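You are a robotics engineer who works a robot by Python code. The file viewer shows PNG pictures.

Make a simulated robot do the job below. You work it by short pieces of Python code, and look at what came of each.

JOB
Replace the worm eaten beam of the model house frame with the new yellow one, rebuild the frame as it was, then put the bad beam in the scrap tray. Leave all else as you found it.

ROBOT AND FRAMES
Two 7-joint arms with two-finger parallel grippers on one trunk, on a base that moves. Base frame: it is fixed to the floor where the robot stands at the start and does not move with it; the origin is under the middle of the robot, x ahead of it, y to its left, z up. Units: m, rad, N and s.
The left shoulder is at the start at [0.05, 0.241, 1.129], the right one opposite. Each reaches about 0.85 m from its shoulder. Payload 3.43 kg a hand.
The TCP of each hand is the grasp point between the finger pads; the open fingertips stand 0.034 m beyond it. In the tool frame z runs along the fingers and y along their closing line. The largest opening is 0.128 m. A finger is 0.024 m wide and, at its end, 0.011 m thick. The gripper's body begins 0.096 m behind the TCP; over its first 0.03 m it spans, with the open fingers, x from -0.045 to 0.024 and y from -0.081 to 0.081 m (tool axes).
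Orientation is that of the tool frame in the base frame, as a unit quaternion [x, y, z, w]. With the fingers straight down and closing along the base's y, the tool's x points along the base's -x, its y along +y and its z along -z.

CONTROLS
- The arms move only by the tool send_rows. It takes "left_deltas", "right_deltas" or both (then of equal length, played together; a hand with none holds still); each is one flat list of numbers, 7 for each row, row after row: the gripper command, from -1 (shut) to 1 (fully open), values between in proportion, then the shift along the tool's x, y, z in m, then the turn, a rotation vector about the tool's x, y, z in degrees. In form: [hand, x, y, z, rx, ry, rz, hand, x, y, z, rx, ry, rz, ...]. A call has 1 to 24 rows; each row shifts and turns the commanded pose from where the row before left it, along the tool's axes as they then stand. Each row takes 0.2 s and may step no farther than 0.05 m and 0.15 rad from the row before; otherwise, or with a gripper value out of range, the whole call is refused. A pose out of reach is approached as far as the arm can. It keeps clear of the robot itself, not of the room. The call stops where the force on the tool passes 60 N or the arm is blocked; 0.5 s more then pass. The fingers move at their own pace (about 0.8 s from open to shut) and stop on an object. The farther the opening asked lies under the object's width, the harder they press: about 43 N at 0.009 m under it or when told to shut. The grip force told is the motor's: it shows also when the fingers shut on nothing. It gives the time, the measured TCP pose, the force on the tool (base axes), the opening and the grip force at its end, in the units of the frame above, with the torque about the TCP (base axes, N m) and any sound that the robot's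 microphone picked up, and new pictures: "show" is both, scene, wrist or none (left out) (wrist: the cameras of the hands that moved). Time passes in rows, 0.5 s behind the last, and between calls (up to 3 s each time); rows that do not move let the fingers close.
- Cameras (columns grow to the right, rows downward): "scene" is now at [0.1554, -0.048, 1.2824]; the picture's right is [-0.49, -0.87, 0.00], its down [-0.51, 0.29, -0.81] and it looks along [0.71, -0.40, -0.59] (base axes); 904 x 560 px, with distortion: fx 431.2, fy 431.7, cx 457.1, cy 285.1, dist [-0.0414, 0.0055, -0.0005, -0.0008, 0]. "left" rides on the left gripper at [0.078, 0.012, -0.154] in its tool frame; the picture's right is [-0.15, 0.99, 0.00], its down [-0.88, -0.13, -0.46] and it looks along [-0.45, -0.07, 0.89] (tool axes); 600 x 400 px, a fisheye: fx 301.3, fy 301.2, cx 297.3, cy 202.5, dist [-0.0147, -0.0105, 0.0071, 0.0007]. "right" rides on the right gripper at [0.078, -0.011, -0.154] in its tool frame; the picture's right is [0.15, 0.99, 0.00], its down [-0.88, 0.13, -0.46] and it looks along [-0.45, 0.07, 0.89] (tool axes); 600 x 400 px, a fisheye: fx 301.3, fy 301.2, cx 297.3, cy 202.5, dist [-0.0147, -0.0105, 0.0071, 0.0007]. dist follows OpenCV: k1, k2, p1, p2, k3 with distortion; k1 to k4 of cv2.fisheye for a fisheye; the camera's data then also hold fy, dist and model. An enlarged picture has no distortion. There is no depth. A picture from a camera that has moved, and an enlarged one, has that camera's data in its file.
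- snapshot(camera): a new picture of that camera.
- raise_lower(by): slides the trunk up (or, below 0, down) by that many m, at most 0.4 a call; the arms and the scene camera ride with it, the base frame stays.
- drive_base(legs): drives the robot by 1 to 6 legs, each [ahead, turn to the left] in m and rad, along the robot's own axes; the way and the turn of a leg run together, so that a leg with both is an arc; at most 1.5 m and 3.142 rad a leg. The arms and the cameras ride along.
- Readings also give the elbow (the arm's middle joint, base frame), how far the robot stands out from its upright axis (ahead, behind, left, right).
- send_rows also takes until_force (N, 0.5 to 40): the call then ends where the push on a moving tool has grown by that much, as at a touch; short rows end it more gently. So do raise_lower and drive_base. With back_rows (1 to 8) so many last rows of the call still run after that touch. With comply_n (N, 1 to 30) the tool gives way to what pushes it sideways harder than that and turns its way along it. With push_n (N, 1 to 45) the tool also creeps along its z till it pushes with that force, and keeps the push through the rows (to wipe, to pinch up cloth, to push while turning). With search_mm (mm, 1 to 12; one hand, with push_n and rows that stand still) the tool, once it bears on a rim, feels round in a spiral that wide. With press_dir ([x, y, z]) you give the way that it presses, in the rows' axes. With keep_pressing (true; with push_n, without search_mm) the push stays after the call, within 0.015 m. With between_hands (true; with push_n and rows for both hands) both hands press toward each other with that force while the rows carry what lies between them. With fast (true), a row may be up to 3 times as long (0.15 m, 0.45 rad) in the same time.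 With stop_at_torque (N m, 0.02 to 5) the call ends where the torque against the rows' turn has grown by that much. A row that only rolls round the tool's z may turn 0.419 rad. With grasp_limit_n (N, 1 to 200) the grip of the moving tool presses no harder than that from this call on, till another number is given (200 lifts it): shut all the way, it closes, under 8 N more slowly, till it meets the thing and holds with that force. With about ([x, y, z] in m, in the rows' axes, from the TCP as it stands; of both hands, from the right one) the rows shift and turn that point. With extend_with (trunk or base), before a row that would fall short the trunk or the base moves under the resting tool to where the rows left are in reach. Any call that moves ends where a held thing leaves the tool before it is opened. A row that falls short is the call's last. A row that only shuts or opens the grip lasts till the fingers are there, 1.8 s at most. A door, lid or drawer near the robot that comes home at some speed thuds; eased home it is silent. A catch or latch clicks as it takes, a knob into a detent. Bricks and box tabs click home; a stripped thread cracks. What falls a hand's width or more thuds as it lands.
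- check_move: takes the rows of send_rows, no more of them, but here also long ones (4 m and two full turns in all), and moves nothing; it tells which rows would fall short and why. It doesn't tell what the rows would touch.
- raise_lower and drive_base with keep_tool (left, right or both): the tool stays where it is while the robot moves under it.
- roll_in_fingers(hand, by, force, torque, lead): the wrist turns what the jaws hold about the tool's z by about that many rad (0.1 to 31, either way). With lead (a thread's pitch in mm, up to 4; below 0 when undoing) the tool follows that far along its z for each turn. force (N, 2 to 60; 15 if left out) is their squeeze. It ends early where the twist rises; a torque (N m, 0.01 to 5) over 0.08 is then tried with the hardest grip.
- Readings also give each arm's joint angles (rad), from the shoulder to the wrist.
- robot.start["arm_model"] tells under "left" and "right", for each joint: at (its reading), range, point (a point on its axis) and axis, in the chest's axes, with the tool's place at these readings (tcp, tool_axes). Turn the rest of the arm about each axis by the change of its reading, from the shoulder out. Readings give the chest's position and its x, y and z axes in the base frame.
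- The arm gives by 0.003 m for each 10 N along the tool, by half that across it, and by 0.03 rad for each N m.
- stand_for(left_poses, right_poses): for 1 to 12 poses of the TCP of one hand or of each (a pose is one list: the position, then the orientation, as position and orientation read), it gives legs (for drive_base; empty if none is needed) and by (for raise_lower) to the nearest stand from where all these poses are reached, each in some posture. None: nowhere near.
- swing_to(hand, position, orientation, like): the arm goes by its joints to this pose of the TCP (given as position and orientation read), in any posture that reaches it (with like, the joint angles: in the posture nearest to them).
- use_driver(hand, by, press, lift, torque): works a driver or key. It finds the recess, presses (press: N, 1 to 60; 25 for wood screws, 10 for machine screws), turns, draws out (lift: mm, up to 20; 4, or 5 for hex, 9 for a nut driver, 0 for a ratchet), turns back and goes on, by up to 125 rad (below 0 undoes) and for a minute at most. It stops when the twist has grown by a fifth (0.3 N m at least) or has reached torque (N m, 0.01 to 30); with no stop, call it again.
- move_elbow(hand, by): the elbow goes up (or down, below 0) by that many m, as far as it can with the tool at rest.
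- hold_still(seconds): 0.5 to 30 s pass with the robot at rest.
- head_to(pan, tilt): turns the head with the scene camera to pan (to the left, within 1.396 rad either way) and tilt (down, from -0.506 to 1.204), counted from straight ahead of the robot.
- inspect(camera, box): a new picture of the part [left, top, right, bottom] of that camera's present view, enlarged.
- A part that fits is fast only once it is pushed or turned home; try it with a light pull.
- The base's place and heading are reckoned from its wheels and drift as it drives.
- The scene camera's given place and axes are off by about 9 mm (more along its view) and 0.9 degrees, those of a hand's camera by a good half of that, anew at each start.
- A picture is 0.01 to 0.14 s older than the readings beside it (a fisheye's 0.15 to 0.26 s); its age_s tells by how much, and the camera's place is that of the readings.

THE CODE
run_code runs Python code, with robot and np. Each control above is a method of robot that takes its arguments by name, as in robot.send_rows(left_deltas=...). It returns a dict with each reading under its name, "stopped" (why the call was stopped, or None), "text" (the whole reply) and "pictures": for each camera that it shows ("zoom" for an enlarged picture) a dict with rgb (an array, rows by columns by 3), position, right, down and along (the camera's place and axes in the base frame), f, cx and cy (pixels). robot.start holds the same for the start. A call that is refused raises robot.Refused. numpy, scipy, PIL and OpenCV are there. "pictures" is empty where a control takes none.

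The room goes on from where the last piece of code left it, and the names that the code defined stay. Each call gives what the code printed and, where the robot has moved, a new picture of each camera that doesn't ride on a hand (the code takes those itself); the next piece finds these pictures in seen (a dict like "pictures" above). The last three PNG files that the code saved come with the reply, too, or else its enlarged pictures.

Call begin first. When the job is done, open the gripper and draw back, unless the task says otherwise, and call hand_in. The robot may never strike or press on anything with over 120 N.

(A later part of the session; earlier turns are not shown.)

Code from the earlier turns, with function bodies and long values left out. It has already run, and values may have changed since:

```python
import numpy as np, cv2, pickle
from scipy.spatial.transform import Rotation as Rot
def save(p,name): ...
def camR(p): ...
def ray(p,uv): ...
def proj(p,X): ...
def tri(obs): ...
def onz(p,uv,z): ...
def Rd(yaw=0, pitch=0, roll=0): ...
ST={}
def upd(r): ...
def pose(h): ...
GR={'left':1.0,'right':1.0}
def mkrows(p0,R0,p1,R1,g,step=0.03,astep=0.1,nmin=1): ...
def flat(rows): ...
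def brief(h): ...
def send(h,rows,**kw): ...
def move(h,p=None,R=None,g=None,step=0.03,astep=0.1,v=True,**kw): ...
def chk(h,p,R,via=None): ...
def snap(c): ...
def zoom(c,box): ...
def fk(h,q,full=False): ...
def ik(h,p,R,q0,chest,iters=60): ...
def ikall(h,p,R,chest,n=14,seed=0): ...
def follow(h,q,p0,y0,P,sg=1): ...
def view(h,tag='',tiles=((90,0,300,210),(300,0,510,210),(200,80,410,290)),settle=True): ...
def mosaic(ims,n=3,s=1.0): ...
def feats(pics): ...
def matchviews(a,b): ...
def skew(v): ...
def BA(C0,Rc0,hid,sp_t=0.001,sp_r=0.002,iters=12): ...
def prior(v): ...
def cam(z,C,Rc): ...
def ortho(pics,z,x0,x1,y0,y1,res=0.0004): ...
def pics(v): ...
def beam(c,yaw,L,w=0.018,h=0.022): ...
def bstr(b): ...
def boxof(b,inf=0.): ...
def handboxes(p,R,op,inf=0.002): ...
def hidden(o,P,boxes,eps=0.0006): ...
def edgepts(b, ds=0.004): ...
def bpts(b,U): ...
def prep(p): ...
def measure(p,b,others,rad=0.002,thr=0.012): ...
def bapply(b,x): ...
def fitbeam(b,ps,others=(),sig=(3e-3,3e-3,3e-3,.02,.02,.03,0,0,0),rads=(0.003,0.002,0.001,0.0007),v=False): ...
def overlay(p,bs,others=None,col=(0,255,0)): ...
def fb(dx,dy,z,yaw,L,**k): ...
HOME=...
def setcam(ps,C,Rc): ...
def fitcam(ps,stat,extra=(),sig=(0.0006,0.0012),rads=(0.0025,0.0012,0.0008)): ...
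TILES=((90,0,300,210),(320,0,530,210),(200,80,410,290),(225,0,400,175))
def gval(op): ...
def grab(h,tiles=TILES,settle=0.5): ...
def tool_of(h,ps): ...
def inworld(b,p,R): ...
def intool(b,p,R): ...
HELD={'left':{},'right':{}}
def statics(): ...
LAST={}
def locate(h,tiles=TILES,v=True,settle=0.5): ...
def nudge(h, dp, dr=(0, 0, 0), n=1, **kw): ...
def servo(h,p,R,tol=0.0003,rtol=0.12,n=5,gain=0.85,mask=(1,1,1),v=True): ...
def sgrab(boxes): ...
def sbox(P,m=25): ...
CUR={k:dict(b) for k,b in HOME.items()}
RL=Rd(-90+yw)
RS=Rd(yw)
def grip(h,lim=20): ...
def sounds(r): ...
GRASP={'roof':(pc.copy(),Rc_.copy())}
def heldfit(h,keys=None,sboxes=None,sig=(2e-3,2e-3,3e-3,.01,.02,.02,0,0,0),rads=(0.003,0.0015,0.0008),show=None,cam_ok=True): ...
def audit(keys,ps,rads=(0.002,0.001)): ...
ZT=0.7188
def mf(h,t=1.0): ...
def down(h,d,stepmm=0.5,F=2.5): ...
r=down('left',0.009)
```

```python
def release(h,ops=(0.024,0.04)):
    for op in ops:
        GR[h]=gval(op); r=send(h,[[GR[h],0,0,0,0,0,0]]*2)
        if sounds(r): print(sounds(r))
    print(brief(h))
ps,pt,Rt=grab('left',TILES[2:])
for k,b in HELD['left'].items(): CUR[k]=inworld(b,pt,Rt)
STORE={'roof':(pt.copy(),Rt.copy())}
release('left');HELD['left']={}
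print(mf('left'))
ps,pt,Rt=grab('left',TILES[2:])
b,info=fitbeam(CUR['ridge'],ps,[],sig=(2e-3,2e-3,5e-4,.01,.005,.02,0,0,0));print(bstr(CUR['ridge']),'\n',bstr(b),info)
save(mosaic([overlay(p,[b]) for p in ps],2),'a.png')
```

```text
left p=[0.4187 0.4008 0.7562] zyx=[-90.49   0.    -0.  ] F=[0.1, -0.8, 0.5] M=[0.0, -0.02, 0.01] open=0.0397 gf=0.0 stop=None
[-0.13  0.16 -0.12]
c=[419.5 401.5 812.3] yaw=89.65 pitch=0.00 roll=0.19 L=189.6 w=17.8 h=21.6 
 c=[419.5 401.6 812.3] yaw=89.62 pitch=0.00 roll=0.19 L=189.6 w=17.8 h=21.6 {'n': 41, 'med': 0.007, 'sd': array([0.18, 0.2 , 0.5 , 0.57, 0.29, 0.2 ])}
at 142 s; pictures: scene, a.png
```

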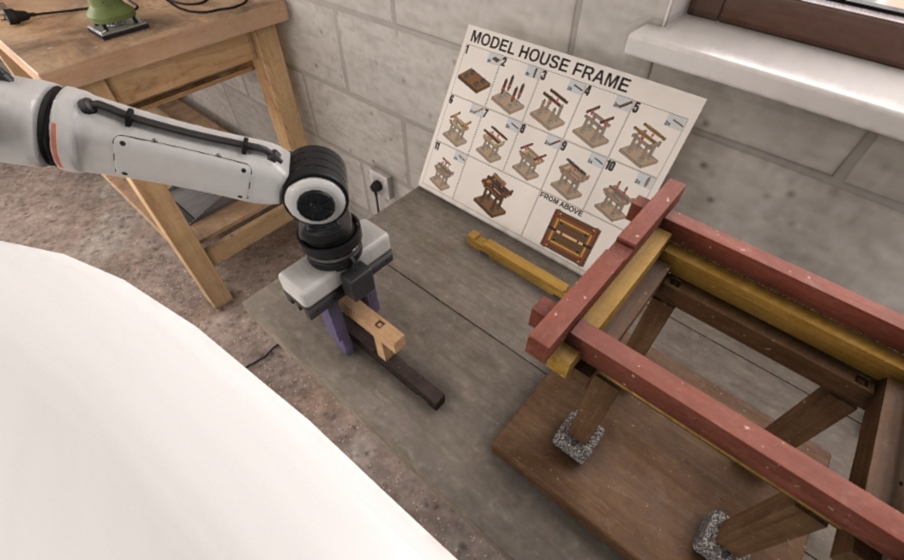

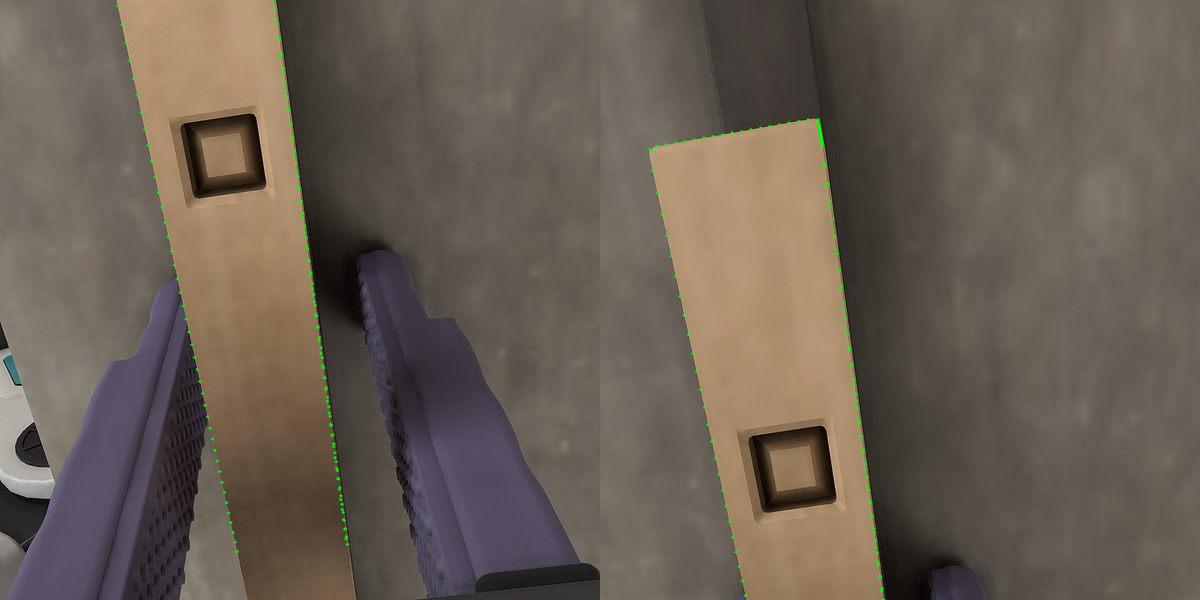

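```python
CMD={}
_send0=send
def send(h,rows,**kw):
    r=_send0(h,rows,**kw)
    if h in CMD and not r['stopped']:
        p,R=CMD[h]
        for w in rows: p=p+R@np.array(w[1:4]);R=R@Rot.from_rotvec(np.radians(w[4:7])).as_matrix()
        CMD[h]=(p,R)
    else: CMD[h]=pose(h)
    return r
def cmove(h,p,R,step=0.03,astep=0.1,n=1,v=True,**kw):
    p0,R0=CMD[h];r=send(h,mkrows(p0,R0,np.array(p,float),R,GR[h],step,astep,n),**kw)
    if v: print(brief(h),'err',np.round((pose(h)[0]-CMD[h][0])*1e3,1),sounds(r))
    return r
CMD['left']=pose('left');CMD['right']=pose('right')
cmove('left',CMD['left'][0]+[0,0,0.11],RL,step=0.015)
upd(robot.head_to(pan=0,tilt=0.75))
cmove('left',[0.50,0.35,1.07],Rd(-45))
tgt=HOME['rsL']['c']+[0,0,0.015]
cmove('left',tgt+[0,0,0.05],RS)
p,R=locate('left');print((p-CMD['left'][0])*1e3)
cmove('left',tgt+[0,0,0.025],RS,step=0.005)
p,R=locate('left');print((p-CMD['left'][0])*1e3)
cmove('left',tgt,RS,step=0.005)
p,R=locate('left');print((p-CMD['left'][0])*1e3)
save(mosaic([overlay(p,statics()) for p in LAST['left'][0]],4,0.75),'a.png')
```

```text
left p=[0.4204 0.3984 0.8632] zyx=[-90.49   0.    -0.  ] F=[0.6, 0.4, 0.5] M=[-0.04, 0.0, 0.0] open=0.0397 gf=0.2 stop=None err [ 1.7 -2.4 -3. ] []
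left p=[0.503  0.3487 1.0676] zyx=[-44.56   0.21   0.09] F=[0.3, 0.3, 0.4] M=[-0.03, -0.01, 0.0] open=0.0397 gf=0.0 stop=None err [ 3.  -1.3 -2.4] []
left p=[0.5422 0.1281 1.0522] zyx=[0.11 0.   0.34] F=[-0.1, -0.3, 0.3] M=[-0.01, 0.02, -0.03] open=0.0397 gf=0.1 stop=None err [ 2.6 -2.8 -1.4] []
loc left [ 542.4   128.42 1053.09] [-0.1   0.05  0.02] {'n': 1117, 'med': 0.153, 'dx': array([ 0.67, -0.44,  0.11,  0.02, -0.04, -0.09])} F [-0.3, 0.25, -0.22] M [0.03, 0.01, 0.0]
[ 2.7712 -2.4741 -0.5093]
left p=[0.5412 0.1312 1.0283] zyx=[-0.    0.11  0.11] F=[0.0, 0.3, -1.1] M=[-0.01, -0.01, 0.0] open=0.0397 gf=0.0 stop=None err [ 1.6  0.3 -0.3] []
loc left [ 541.4   130.28 1028.24] [-0.14  0.05  0.09] {'n': 977, 'med': 0.123, 'dx': array([ 0.18, -0.36, -0.16, -0.04, -0.  , -0.05])} F [-0.52, -0.45, -0.03] M [0.01, 0.05, -0.03]
[ 1.7733 -0.6212 -0.3633]
left p=[0.5408 0.1297 1.0021] zyx=[-0.11  0.11  0.11] F=[0.6, 0.5, -0.3] M=[0.0, -0.01, -0.02] open=0.0397 gf=0.0 stop=None err [ 1.2 -1.2 -1.5] []
loc left [ 542.52  129.96 1003.26] [-0.15  0.07  0.09] {'n': 872, 'med': 0.128, 'dx': array([ 0.92,  0.34,  0.8 ,  0.06, -0.04, -0.11])} F [-0.14, -0.25, -0.32] M [0.04, -0.01, 0.02]
[ 2.885  -0.9385 -0.3448]
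at 154 s; pictures: scene, a.png
```

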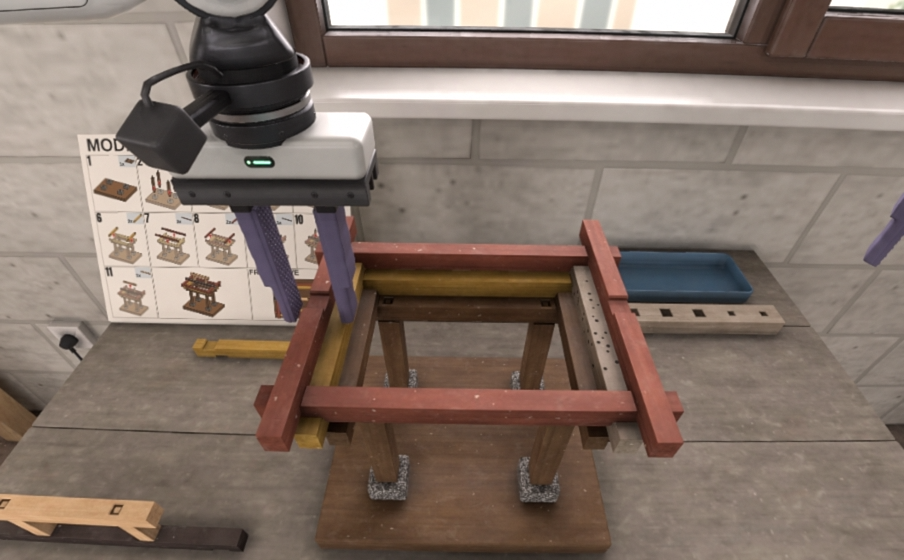

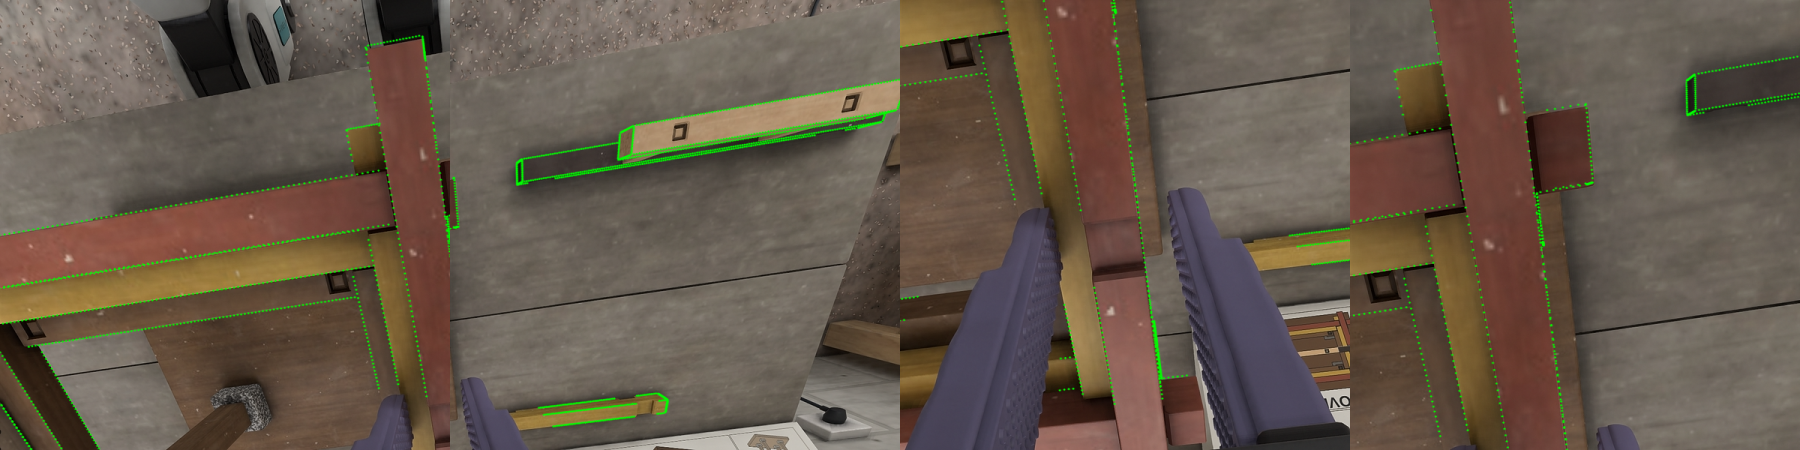

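```python
INFRAME=set(HOME)-{'ridge','black'}
def statics(): return [CUR[k] for k in CUR if k in INFRAME and k not in HELD['left'] and k not in HELD['right']]
def centre(h,tgt,R,lat,tol=0.0005,n=4):
    # lat: index of the closing direction in base axes
    for i in range(n+1):
        pc,Rc_=LAST[h][1:];dp=tgt-pc;dr=np.degrees(Rot.from_matrix(R@Rc_.T).as_rotvec())
        print('  err',np.round(dp*1e3,2),np.round(dr,2))
        if (abs(dp[lat])<tol and abs(dp[1-lat])<0.002 and abs(dp[2])<0.0012 and abs(dr[2])<0.2 and np.abs(dr).max()<0.45) or i==n: break
        nudge(h,dp*0.8,dr*0.7,n=2);locate(h,v=False)
def take(h,k):
    grip(h,20);pc,Rc_=locate(h)
    HELD[h]={k:intool(CUR[k],pc,Rc_)};GRASP[k]=(pc.copy(),Rc_.copy());INFRAME.discard(k)
    F=np.array(ST[h+'_mean force'])
    if np.abs(F).max()>3: print('side force high');return False
    r=nudge(h,np.r_[np.clip(F[:2]*0.0004,-0.001,0.001),0.005],n=4,until_force=6);F=mf(h);print(F,brief(h),sounds(r))
    if r['stopped'] or np.abs(F).max()>3: return False
    r=nudge(h,np.r_[np.clip(F[:2]*0.0004,-0.001,0.001),0.010],n=5,until_force=6);F=mf(h);print(F,brief(h),sounds(r))
    if r['stopped'] or np.abs(F).max()>3: return False
    r=nudge(h,[0,0,0.035],n=4);print(mf(h),brief(h),sounds(r))
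    return True
centre('left',tgt,RS,1)
ok=take('left','rsL')
```

```text
err [-2.88  0.94  0.34] [-0.09 -0.07 -0.16]
  err [ 0.28  0.18 -0.09] [-0.1   0.02 -0.28]
  err [0.18 0.35 1.12] [-0.05 -0.04  0.23]
  err [-0.75  0.41  0.09] [-0.05  0.04  0.23]
  err [ 0.29  0.49 -0.41] [-0.16  0.02 -0.27]
left p=[0.5389 0.1297 1.0033] zyx=[-0.23  0.   -0.23] F=[-0.9, 0.4, 0.7] M=[-0.02, 0.01, 0.01] open=0.0177 gf=17.1 stop=None mean [-0.18, 0.11, 0.1]
loc left [ 539.46  130.75 1003.6 ] [-0.16 -0.   -0.2 ] {'n': 437, 'med': 0.107, 'dx': array([-0.07,  0.56, -0.03,  0.02, -0.02,  0.04])} F [0.4, 0.14, 0.07] M [0.01, 0.01, -0.01]
[ 0.03 -0.03 -0.72] left p=[0.5388 0.1303 1.0081] zyx=[-0.11  0.   -0.23] F=[0.2, -0.1, -0.8] M=[0.03, -0.01, -0.03] open=0.0177 gf=17.8 stop=None []
[ 0.29 -0.33 -0.72] left p=[0.5383 0.1308 1.0183] zyx=[-0.11  0.   -0.23] F=[0.4, -0.2, -0.8] M=[0.0, -0.02, 0.05] open=0.0177 gf=17.5 stop=None []
[ 0.13  0.26 -0.39] left p=[0.5387 0.1309 1.0544] zyx=[-0.23  0.   -0.23] F=[-0.6, 0.1, -0.4] M=[0.03, 0.04, -0.02] open=0.0177 gf=17.2 stop=None []
at 169 s; pictures: scene, 391_zoom.png, 392_zoom.png, 393_zoom.png
```

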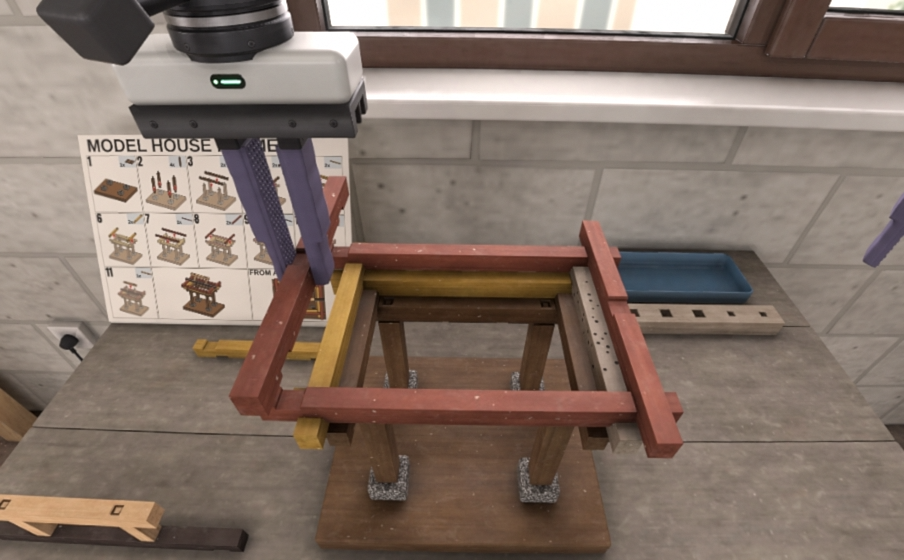

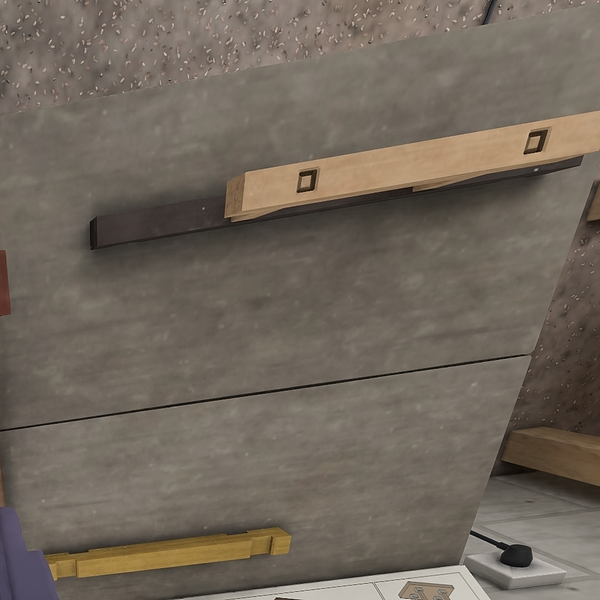

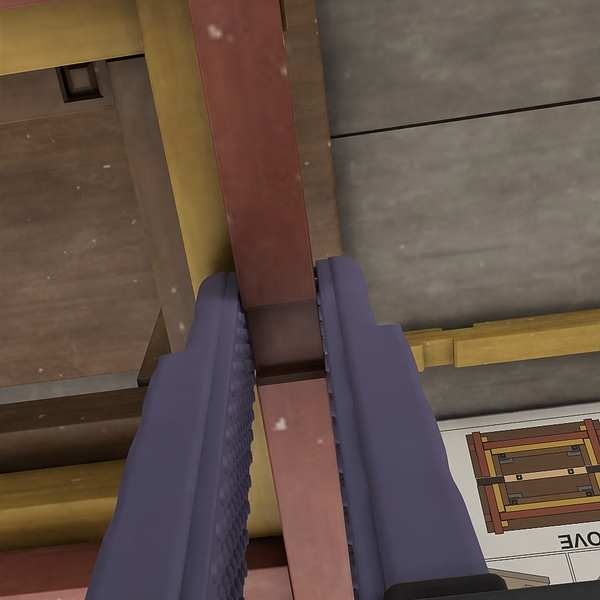

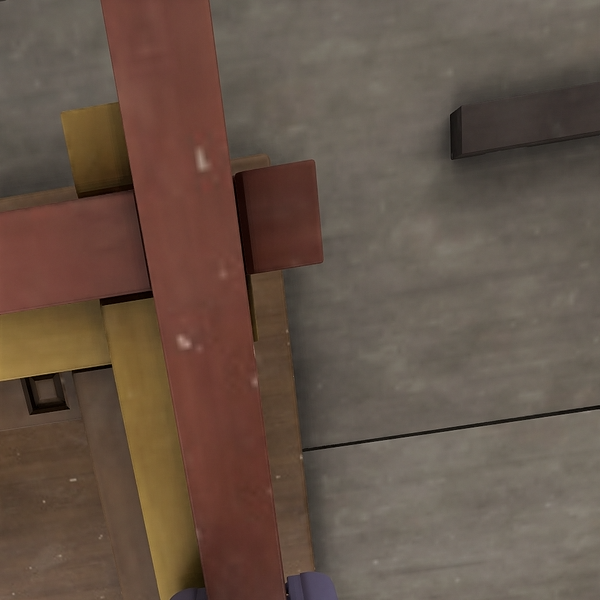

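```python
def blank(): save(np.zeros((8,8,3),np.uint8),'z.png')
def stow(h,k,x,y,R=None):
    R=RL if R is None else R
    p,R0=pose(h);b=HELD[h][k]
    zc=ZT+0.0218-(R@b['c'])[2]
    t=chk(h,[x,y,zc],R,via=[([0.54,y,p[2]],R0),([x,y,p[2]-0.05],R)])
    if 'every row' not in t: print(t);return False
    move(h,[0.54,y,p[2]],R0,step=0.025,v=False);move(h,[x,y,p[2]-0.05],R,step=0.025,v=False)
    move(h,[x,y,zc+0.025],R,step=0.025,v=False);move(h,[x,y,zc+0.005],R,step=0.005)
    r=down(h,0.009,F=2.0)
    print('zc',zc,mf(h),brief(h))
    if abs(pose(h)[0][2]-zc)>0.002: print('height off');return False
    ps,pt,Rt=grab(h,TILES[3:]);CUR[k]=inworld(b,pt,Rt);STORE[k]=(pt.copy(),Rt.copy())
    release(h);HELD[h]={}
    nudge(h,[0,0,0.04],n=4);nudge(h,[0,0,0.08]);print(brief(h));return True
print(stow('left','rsL',0.50,0.40))
save(snap('left'),'a.png')
```

```text
left p=[0.4993 0.3995 0.7609] zyx=[-90.16  -0.16   0.16] F=[0.3, 1.6, -0.4] M=[0.0, -0.04, -0.01] open=0.0177 gf=17.6 stop=None
STOPPED stopped in row 12 (left hand): the force on the tool changed by as much as was asked; the commanded pose now lies on the row's line, as far along as the tool got
left p=[0.5008 0.3993 0.7552] zyx=[-90.32   0.32   0.  ] F=[0.8, 0.2, -0.8] M=[-0.02, 0.0, 0.03] open=0.0177 gf=17.5 stop=stopped in row 12 (left hand): the force on the tool changed by as much as was asked; the commanded pose now lies on the row's line, as far along as the tool got []
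zc 0.7555953188540337 [-0.16 -0.1   0.01] left p=[0.5008 0.3993 0.7552] zyx=[-90.32   0.32   0.16] F=[0.7, -1.0, -1.2] M=[0.02, 0.03, 0.01] open=0.0177 gf=16.9 stop=None
left p=[0.5008 0.3993 0.7552] zyx=[-90.32   0.32   0.16] F=[-0.4, -0.6, 0.5] M=[0.02, 0.01, 0.0] open=0.0401 gf=0.0 stop=None
left p=[0.4993 0.4    0.8764] zyx=[-90.32   0.16   0.  ] F=[-0.3, -0.7, 0.4] M=[0.03, -0.01, -0.03] open=0.0401 gf=0.0 stop=None
True
at 187 s; pictures: scene, a.png
```

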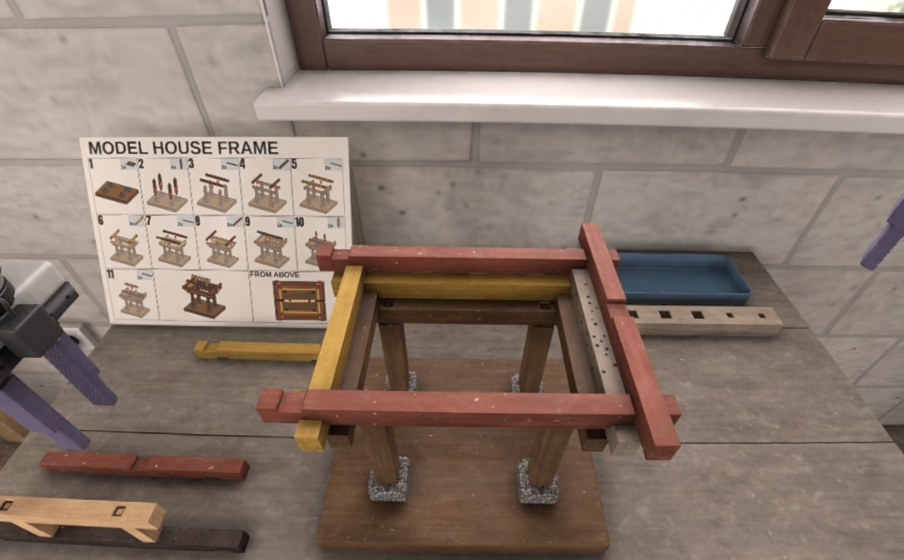

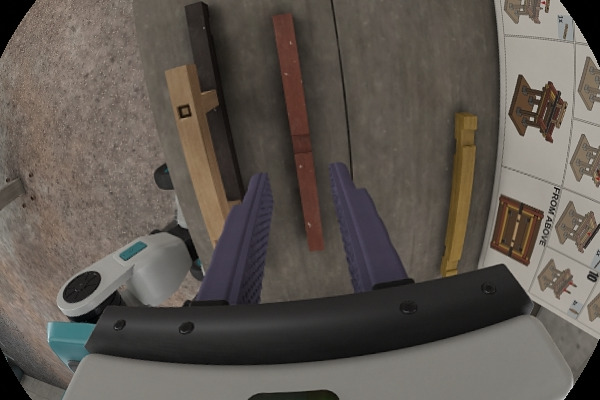

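```python
def approach(h,k,R,lat,zhi=1.06):
    tgt=CUR[k]['c']+[0,0,0.015]
    p,R0=pose(h)
    via=[([p[0],p[1],max(p[2],zhi)],R0),([tgt[0],tgt[1],zhi],R)]
    t=chk(h,tgt,R,via=via)
    if 'every row' not in t: print(t);return None
    for pp,RR in via: move(h,pp,RR,v=False)
    move(h,tgt+[0,0,0.028],R,step=0.015)
    pc,Rc_=locate(h)
    nudge(h,tgt-pc,np.degrees(Rot.from_matrix(R@Rc_.T).as_rotvec())*0.6,n=6,until_force=5)
    print(brief(h));locate(h)
    centre(h,tgt,R,lat,n=3);return tgt
tgt=approach('right','rsR',RS,1)
print(ST['right_joint angles'])
save(mosaic([overlay(p,statics()) for p in LAST['right'][0]],4,0.6),'a.png')
```

```text
right p=[ 0.5385 -0.1399  1.035 ] zyx=[-0.11  0.34 -0.11] F=[-0.4, 0.4, 0.6] M=[-0.03, -0.02, 0.04] open=0.0401 gf=0.0 stop=None
loc right [ 538.88 -140.31 1033.6 ] [-0.04  0.19 -0.13] {'n': 551, 'med': 0.143, 'dx': array([-0.41,  0.08, -0.42, -0.06, -0.01, -0.01])} F [0.17, 0.14, -0.15] M [-0.02, 0.01, 0.0]
right p=[ 0.5402 -0.1393  1.0027] zyx=[-0.57  0.23 -0.23] F=[-0.5, -0.7, -0.7] M=[0.0, 0.02, -0.01] open=0.0401 gf=0.1 stop=None
loc right [ 539.31 -139.82 1002.63] [-0.59  0.27 -0.17] {'n': 465, 'med': 0.156, 'dx': array([-0.55,  0.31,  0.16, -0.03, -0.01, -0.01])} F [0.26, 0.16, 0.17] M [0.04, 0.0, -0.01]
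  err [-1.14  0.72  0.97] [ 0.17 -0.27  0.28]
  err [-1.08 -0.38 -0.53] [ 0.14 -0.2   0.26]
  err [0.3  0.16 1.01] [-0.43  0.27 -0.21]
  err [-1.48  0.57 -0.14] [ 0.11  0.26 -0.26]
[2.168, 0.557, -2.0, 1.772, -1.098, 1.401, -2.077]
at 197 s; pictures: scene, a.png
```

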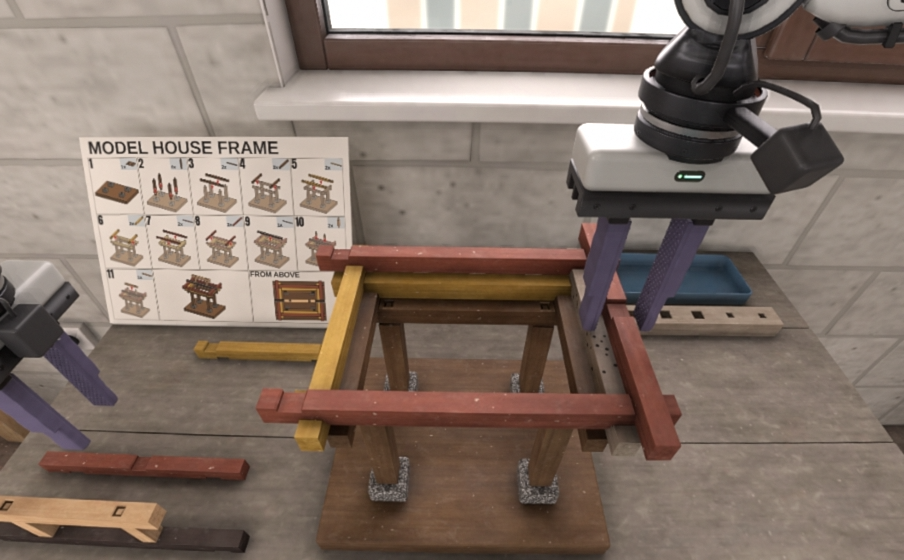

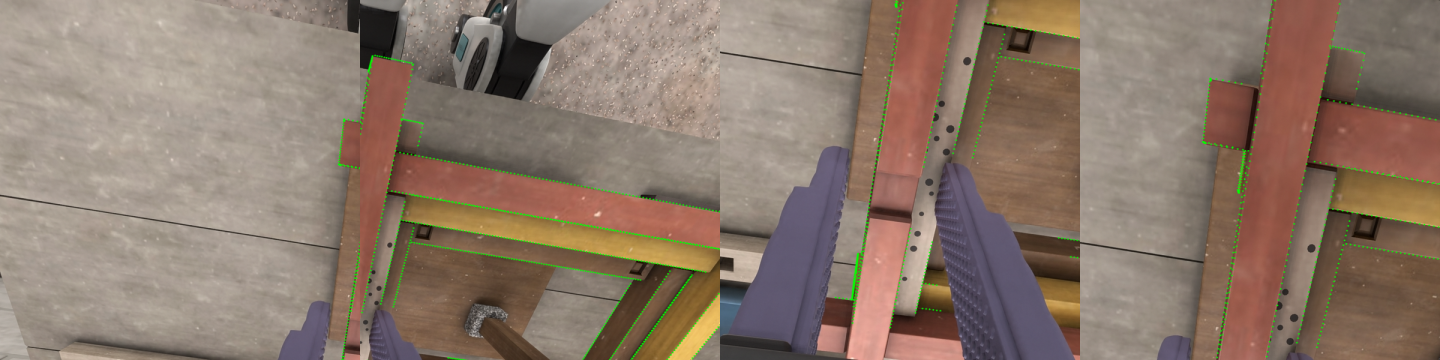

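```python
ok=take('right','rsR');print(ok)
if ok: print(stow('right','rsR',0.44,-0.40))
save(snap('right'),'a.png')
```

```text
right p=[ 0.5406 -0.1385  1.0034] zyx=[ 0.   -0.23  0.11] F=[0.0, 0.3, 0.6] M=[0.01, -0.03, -0.04] open=0.0181 gf=17.0 stop=None mean [-0.1, 0.12, -0.27]
loc right [ 539.64 -139.53 1003.61] [-0.09 -0.21 -0.08] {'n': 484, 'med': 0.116, 'dx': array([-0.45, -0.42, -0.22, -0.05,  0.  , -0.03])} F [-0.35, -0.07, -0.02] M [-0.01, 0.04, -0.01]
[-0.48 -0.17 -0.59] right p=[ 0.5393 -0.1396  1.0076] zyx=[ 0.   -0.11 -0.  ] F=[-0.7, 0.4, -0.2] M=[-0.01, -0.03, 0.02] open=0.0181 gf=17.2 stop=None []
[ 0.26  0.12 -0.51] right p=[ 0.5388 -0.1391  1.0187] zyx=[ 0.   -0.11 -0.  ] F=[-1.0, 0.4, -0.4] M=[-0.03, 0.03, -0.02] open=0.0181 gf=17.0 stop=None []
[ 0.03  0.08 -0.96] right p=[ 0.5387 -0.1383  1.0546] zyx=[ 0.   -0.11 -0.  ] F=[0.4, -0.4, -0.3] M=[0.0, 0.04, -0.02] open=0.0181 gf=17.2 stop=None []
True
right p=[ 0.4406 -0.3979  0.7605] zyx=[-90.4    0.    -0.16] F=[0.7, 0.6, 0.1] M=[-0.01, 0.0, -0.03] open=0.0181 gf=16.7 stop=None
STOPPED stopped in row 8 (right hand): the force on the tool changed by as much as was asked; the commanded pose now lies on the row's line, as far along as the tool got
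right p=[ 0.4422 -0.3986  0.7552] zyx=[-90.41  -0.16  -0.16] F=[-0.3, 0.7, -0.8] M=[-0.11, 0.01, -0.02] open=0.0181 gf=16.9 stop=stopped in row 8 (right hand): the force on the tool changed by as much as was asked; the commanded pose now lies on the row's line, as far along as the tool got []
zc 0.7556070901534844 [ 0.1  -0.05  0.11] right p=[ 0.442  -0.3987  0.7551] zyx=[-90.4    0.    -0.16] F=[1.0, -0.5, 0.0] M=[0.09, 0.01, -0.03] open=0.0181 gf=16.8 stop=None
right p=[ 0.442  -0.3987  0.7552] zyx=[-90.4    0.    -0.16] F=[0.2, 0.2, 0.2] M=[0.02, -0.04, 0.0] open=0.0399 gf=0.1 stop=None
right p=[ 0.4432 -0.4     0.8759] zyx=[-90.41  -0.16  -0.16] F=[-0.5, -0.1, 0.0] M=[0.01, -0.01, -0.01] open=0.0399 gf=0.1 stop=None
True
at 227 s; pictures: scene, a.png
```

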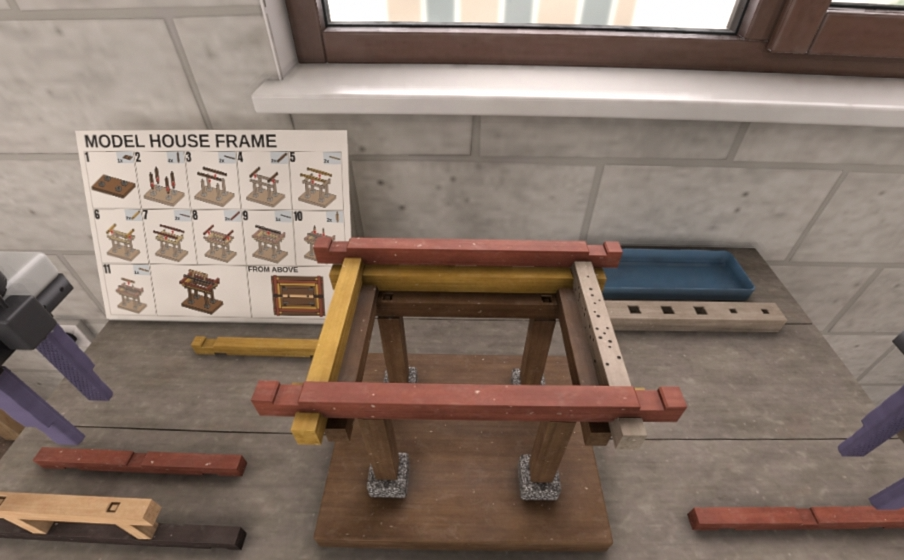

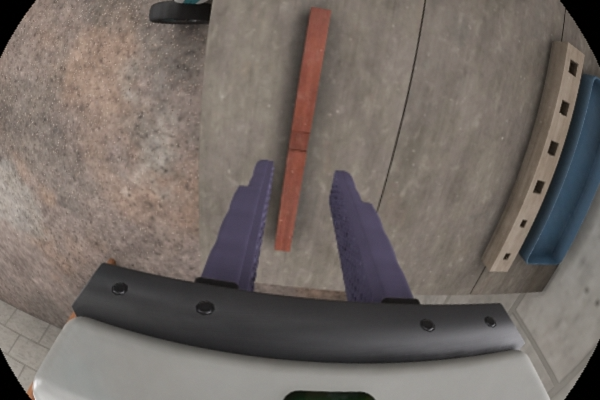

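```python
tgt=approach('right','rlF',RL,0,zhi=1.05)
print(ST['right_joint angles'])
save(mosaic([overlay(p,statics()) for p in LAST['right'][0]],4,0.6),'a.png')
```

```text
right p=[ 0.6311 -0.0041  1.0195] zyx=[-90.     0.     0.32] F=[0.7, 0.4, -0.6] M=[-0.01, 0.06, 0.01] open=0.0399 gf=0.1 stop=None
loc right [ 631.63   -3.47 1020.82] [-90.06   0.29  -0.04] {'n': 731, 'med': 0.116, 'dx': array([-0.08, -0.72,  1.12, -0.05,  0.02, -0.01])} F [0.12, -0.24, 0.08] M [0.01, 0.01, 0.0]
right p=[ 0.6284 -0.0044  0.9932] zyx=[-90.65  -0.08   0.24] F=[-0.4, -0.4, -0.5] M=[0.01, -0.03, -0.04] open=0.0399 gf=0.0 stop=None
loc right [627.95  -4.14 992.94] [-90.63   0.3    0.01] {'n': 574, 'med': 0.127, 'dx': array([-0.17, -0.12, -0.47,  0.  , -0.03, -0.01])} F [0.61, -0.11, 0.01] M [0.02, 0.03, 0.0]
  err [ 0.95 -0.45 -1.34] [-0.3   0.02  0.32]
  err [ 0.96 -0.04  1.62] [ 0.1  -0.03 -0.25]
  err [-1.25 -0.09  0.33] [ 0.18 -0.04  0.26]
  err [-0.3   0.06 -0.68] [ 0.14  0.05 -0.1 ]
[1.916, 0.056, -1.81, 1.063, -1.166, 1.559, -0.609]
at 240 s; pictures: scene, a.png
```

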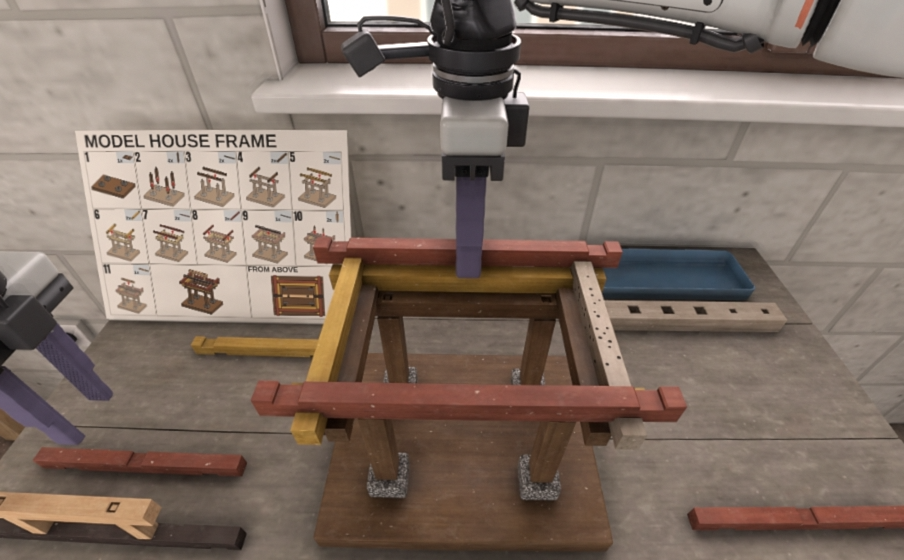

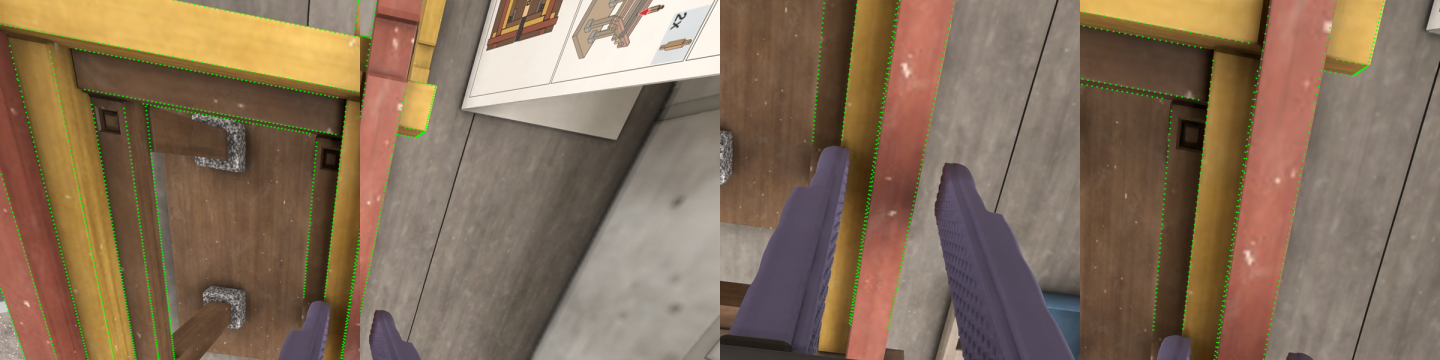

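```python
ok=take('right','rlF');print(ok)
if ok: print(stow('right','rlF',0.51,-0.40))
blank()
```

```text
right p=[ 0.6294 -0.0052  0.9932] zyx=[-90.08   0.    -0.16] F=[-0.2, -0.7, 0.1] M=[0.0, 0.01, -0.04] open=0.0178 gf=17.6 stop=None mean [0.03, 0.01, -0.13]
loc right [628.98  -4.19 992.33] [-90.1   -0.19   0.03] {'n': 583, 'med': 0.168, 'dx': array([-0.56,  0.32, -0.66,  0.01, -0.02,  0.01])} F [-0.4, -0.18, -0.24] M [-0.01, 0.01, 0.0]
[-0.04 -0.07 -0.54] right p=[ 0.6298 -0.0057  0.9958] zyx=[-90.     0.    -0.16] F=[0.6, -0.4, -0.9] M=[0.0, -0.04, 0.01] open=0.0178 gf=17.2 stop=None []
[ 0.11  0.05 -0.57] right p=[ 0.6285 -0.0044  1.0062] zyx=[-90.     0.    -0.16] F=[0.3, 0.6, -0.1] M=[-0.02, 0.02, 0.04] open=0.0178 gf=17.5 stop=None []
[-0.07  0.06 -0.62] right p=[ 0.6279 -0.0048  1.0415] zyx=[-90.     0.    -0.16] F=[0.4, 0.7, -0.1] M=[0.0, 0.02, 0.03] open=0.0178 gf=17.2 stop=None []
True
right p=[ 0.511  -0.401   0.7624] zyx=[-90.     0.16  -0.32] F=[-0.9, 0.1, -0.8] M=[0.02, 0.0, 0.02] open=0.0178 gf=17.0 stop=None
STOPPED stopped in row 18 (right hand): the force on the tool changed by as much as was asked; the commanded pose now lies on the row's line, as far along as the tool got
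right p=[ 0.5116 -0.4001  0.7551] zyx=[-90.08   0.16  -0.16] F=[-0.6, -0.6, 0.2] M=[0.11, 0.0, -0.03] open=0.0178 gf=17.2 stop=stopped in row 18 (right hand): the force on the tool changed by as much as was asked; the commanded pose now lies on the row's line, as far along as the tool got []
zc 0.7563268938013671 [ 0.2  -0.15  0.01] right p=[ 0.5123 -0.4003  0.7559] zyx=[-90.     0.16  -0.16] F=[0.2, -0.7, 0.0] M=[0.11, -0.02, 0.0] open=0.0178 gf=17.5 stop=None
right p=[ 0.5122 -0.4005  0.7558] zyx=[-90.08   0.16  -0.16] F=[0.8, 0.3, -0.3] M=[-0.02, -0.01, -0.01] open=0.0396 gf=0.1 stop=None
right p=[ 0.5113 -0.3993  0.8747] zyx=[-90.     0.08  -0.24] F=[0.2, -0.2, -0.3] M=[-0.02, 0.03, 0.03] open=0.0396 gf=0.1 stop=None
True
at 269 s; pictures: scene, z.png
```

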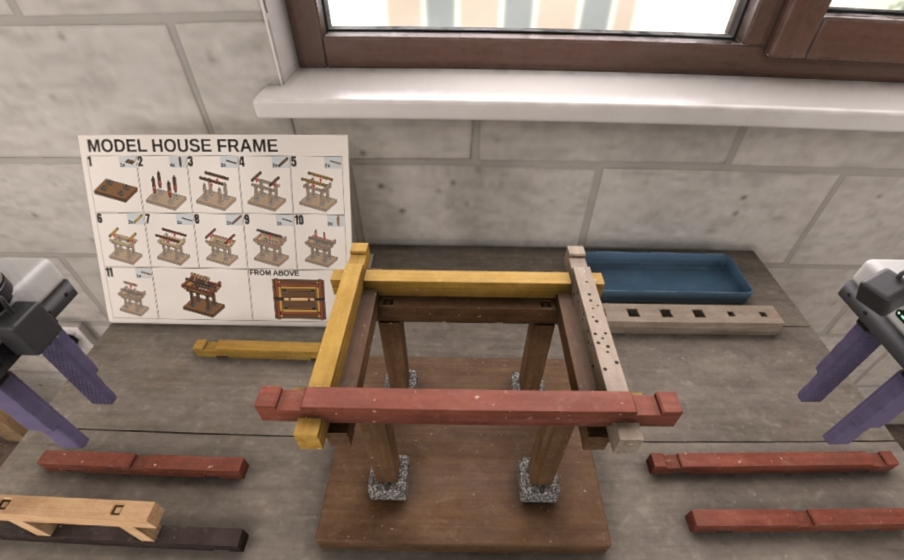

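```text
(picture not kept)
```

```python
tgt=approach('left','rlN',RL,0,zhi=1.05)
print(ST['left_joint angles'])
save(mosaic([overlay(p,statics()) for p in LAST['left'][0]],4,0.6),'a.png')
```

```text
left p=[ 0.4468 -0.0019  1.0199] zyx=[-90.24  -0.16   0.16] F=[-0.6, -0.8, -0.4] M=[0.0, 0.02, -0.01] open=0.0401 gf=0.2 stop=None
loc left [ 446.2    -1.63 1020.09] [-90.23   0.09   0.16] {'n': 686, 'med': 0.074, 'dx': array([-0.59,  0.15, -0.07, -0.01, -0.02,  0.01])} F [0.1, 0.28, -0.18] M [-0.03, -0.01, -0.01]
left p=[ 0.4507 -0.0044  0.9909] zyx=[-90.81   0.    -0.32] F=[-0.2, 0.4, 0.3] M=[0.0, -0.03, -0.04] open=0.0401 gf=0.1 stop=None
loc left [450.68  -4.14 990.26] [-90.56  -0.1    0.16] {'n': 645, 'med': 0.08, 'dx': array([ 0.6 ,  0.25, -0.38, -0.  , -0.04, -0.01])} F [0.11, 0.25, -0.17] M [-0.01, -0.01, 0.01]
  err [-1.78  0.52  1.34] [0.1  0.15 0.25]
  err [-0.49 -1.23 -0.82] [0.13 0.11 0.22]
  err [ 0.7  -0.29 -0.72] [ 0.16  0.18 -0.24]
  err [-0.36 -0.29 -0.71] [ 0.11  0.15 -0.26]
[2.119, 0.223, -1.799, 1.85, 2.066, -1.351, -0.061]
at 281 s; pictures: scene, a.png
```

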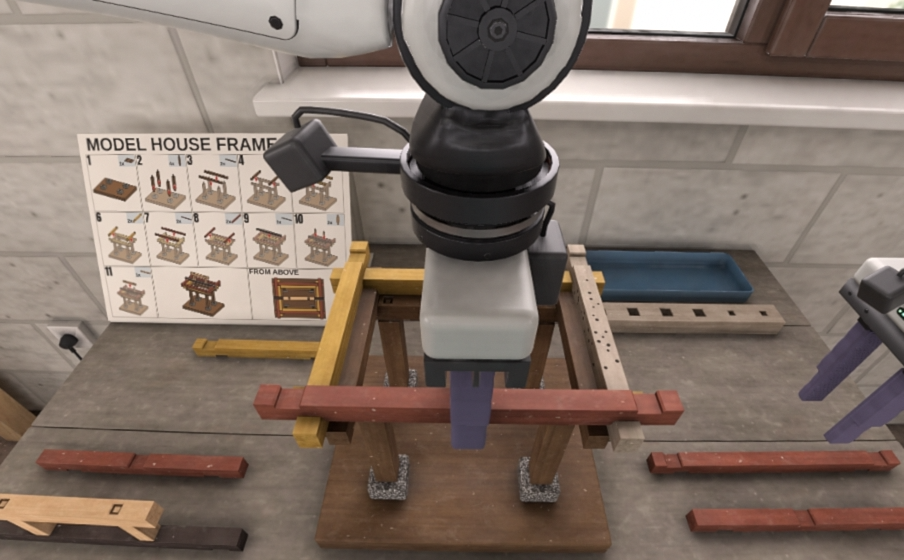

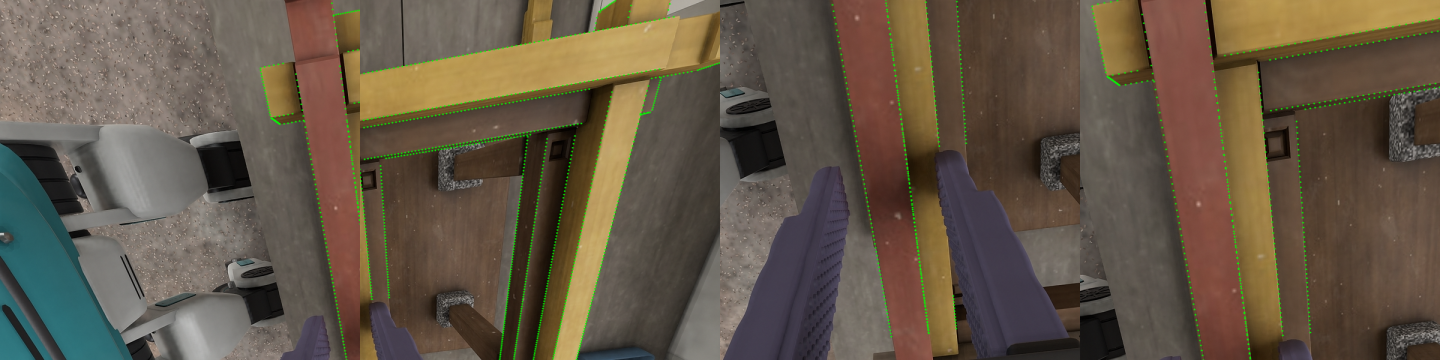

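```python
ok=take('left','rlN');print(ok)
if ok: print(stow('left','rlN',0.585,0.40))
SZ=sgrab([[280,225,660,460],[540,235,660,460]]);print(fitcam(SZ,statics())[2])
audit(['ysL','ysR','ylN','ylF'],SZ)
save(mosaic([overlay(SZ[0],statics()),SZ[1]],2),'a.png')
```

```text
left p=[ 0.45   -0.0041  0.9935] zyx=[-90.32   0.16   0.  ] F=[0.3, -0.4, -0.7] M=[-0.04, -0.03, 0.02] open=0.0174 gf=17.4 stop=None mean [-0.07, -0.07, -0.13]
loc left [449.21  -3.4  992.48] [-90.45  -0.08  -0.2 ] {'n': 657, 'med': 0.072, 'dx': array([-0.18,  0.3 , -0.47,  0.02,  0.01,  0.03])} F [0.31, 0.28, -0.29] M [-0.01, 0.01, -0.02]
[-0.03  0.02 -0.89] left p=[ 0.4492 -0.0034  0.9966] zyx=[-90.49   0.16   0.  ] F=[1.0, 0.4, -1.2] M=[0.02, -0.03, -0.02] open=0.0174 gf=16.7 stop=None []
[ 0.18 -0.02 -0.96] left p=[ 0.4485 -0.0029  1.0064] zyx=[-90.49   0.16   0.  ] F=[0.0, 0.7, -0.3] M=[-0.03, 0.06, 0.01] open=0.0174 gf=17.4 stop=None []
STOPPED stopped in row 4 (left hand): the held thing left the tool; the commanded pose is now the measured one
[-0.08 -0.25  0.15] left p=[ 0.4492 -0.0029  1.0431] zyx=[-90.49   0.24   0.24] F=[-0.4, 0.9, 0.4] M=[0.0, 0.04, 0.02] open=0.0 gf=33.0 stop=None []
True
left p=[0.5894 0.4012 0.7618] zyx=[-90.    -0.16   0.16] F=[0.8, -0.3, -0.6] M=[-0.03, 0.0, 0.03] open=0.0 gf=33.5 stop=None
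left p=[0.5889 0.3994 0.7546] zyx=[-89.84  -0.16   0.16] F=[-0.2, -0.4, 0.6] M=[0.01, 0.03, 0.04] open=0.0 gf=33.0 stop=None []
zc 0.7564799637877409 [-0.33 -0.38  0.54] left p=[0.5889 0.3994 0.7546] zyx=[-89.84  -0.16   0.16] F=[-0.1, -0.5, 1.4] M=[-0.04, 0.02, -0.01] open=0.0 gf=32.8 stop=None
left p=[0.5889 0.3994 0.7547] zyx=[-89.84  -0.16   0.16] F=[-0.5, 0.0, -0.3] M=[0.01, -0.02, 0.03] open=0.0399 gf=0.2 stop=None
left p=[0.5896 0.3989 0.8766] zyx=[-89.84  -0.24   0.08] F=[-0.6, -0.5, 0.5] M=[-0.01, 0.01, 0.02] open=0.0399 gf=0.0 stop=None
True
{'n': 1576, 'med': 0.141, 'dx': array([-0.54, -0.08,  0.06,  0.01, -0.01, -0.05])}
ysL off mm [ 0.24 -0.16  0.24] deg [ 0.64 -0.02  0.01] {'n': 179, 'med': 0.043, 'sd': array([0.7 , 0.38, 1.03, 0.3 , 0.25, 0.1 ])}
ysR off mm [-0.43  0.45  1.01] deg [-0.41  0.18 -0.03] {'n': 345, 'med': 0.051, 'sd': array([0.51, 0.32, 0.74, 0.24, 0.18, 0.08])}
ylN off mm [-4.44  3.14  7.12] deg [ 0.29 -3.67  0.16] {'n': 285, 'med': 0.151, 'sd': array([1.01, 0.31, 0.51, 0.31, 0.78, 0.44])}
ylF off mm [-0.1   0.2   0.12] deg [-0.18 -0.37 -0.18] {'n': 333, 'med': 0.059, 'sd': array([0.65, 0.21, 0.2 , 0.27, 0.53, 0.58])}
at 309 s; pictures: scene, a.png
```

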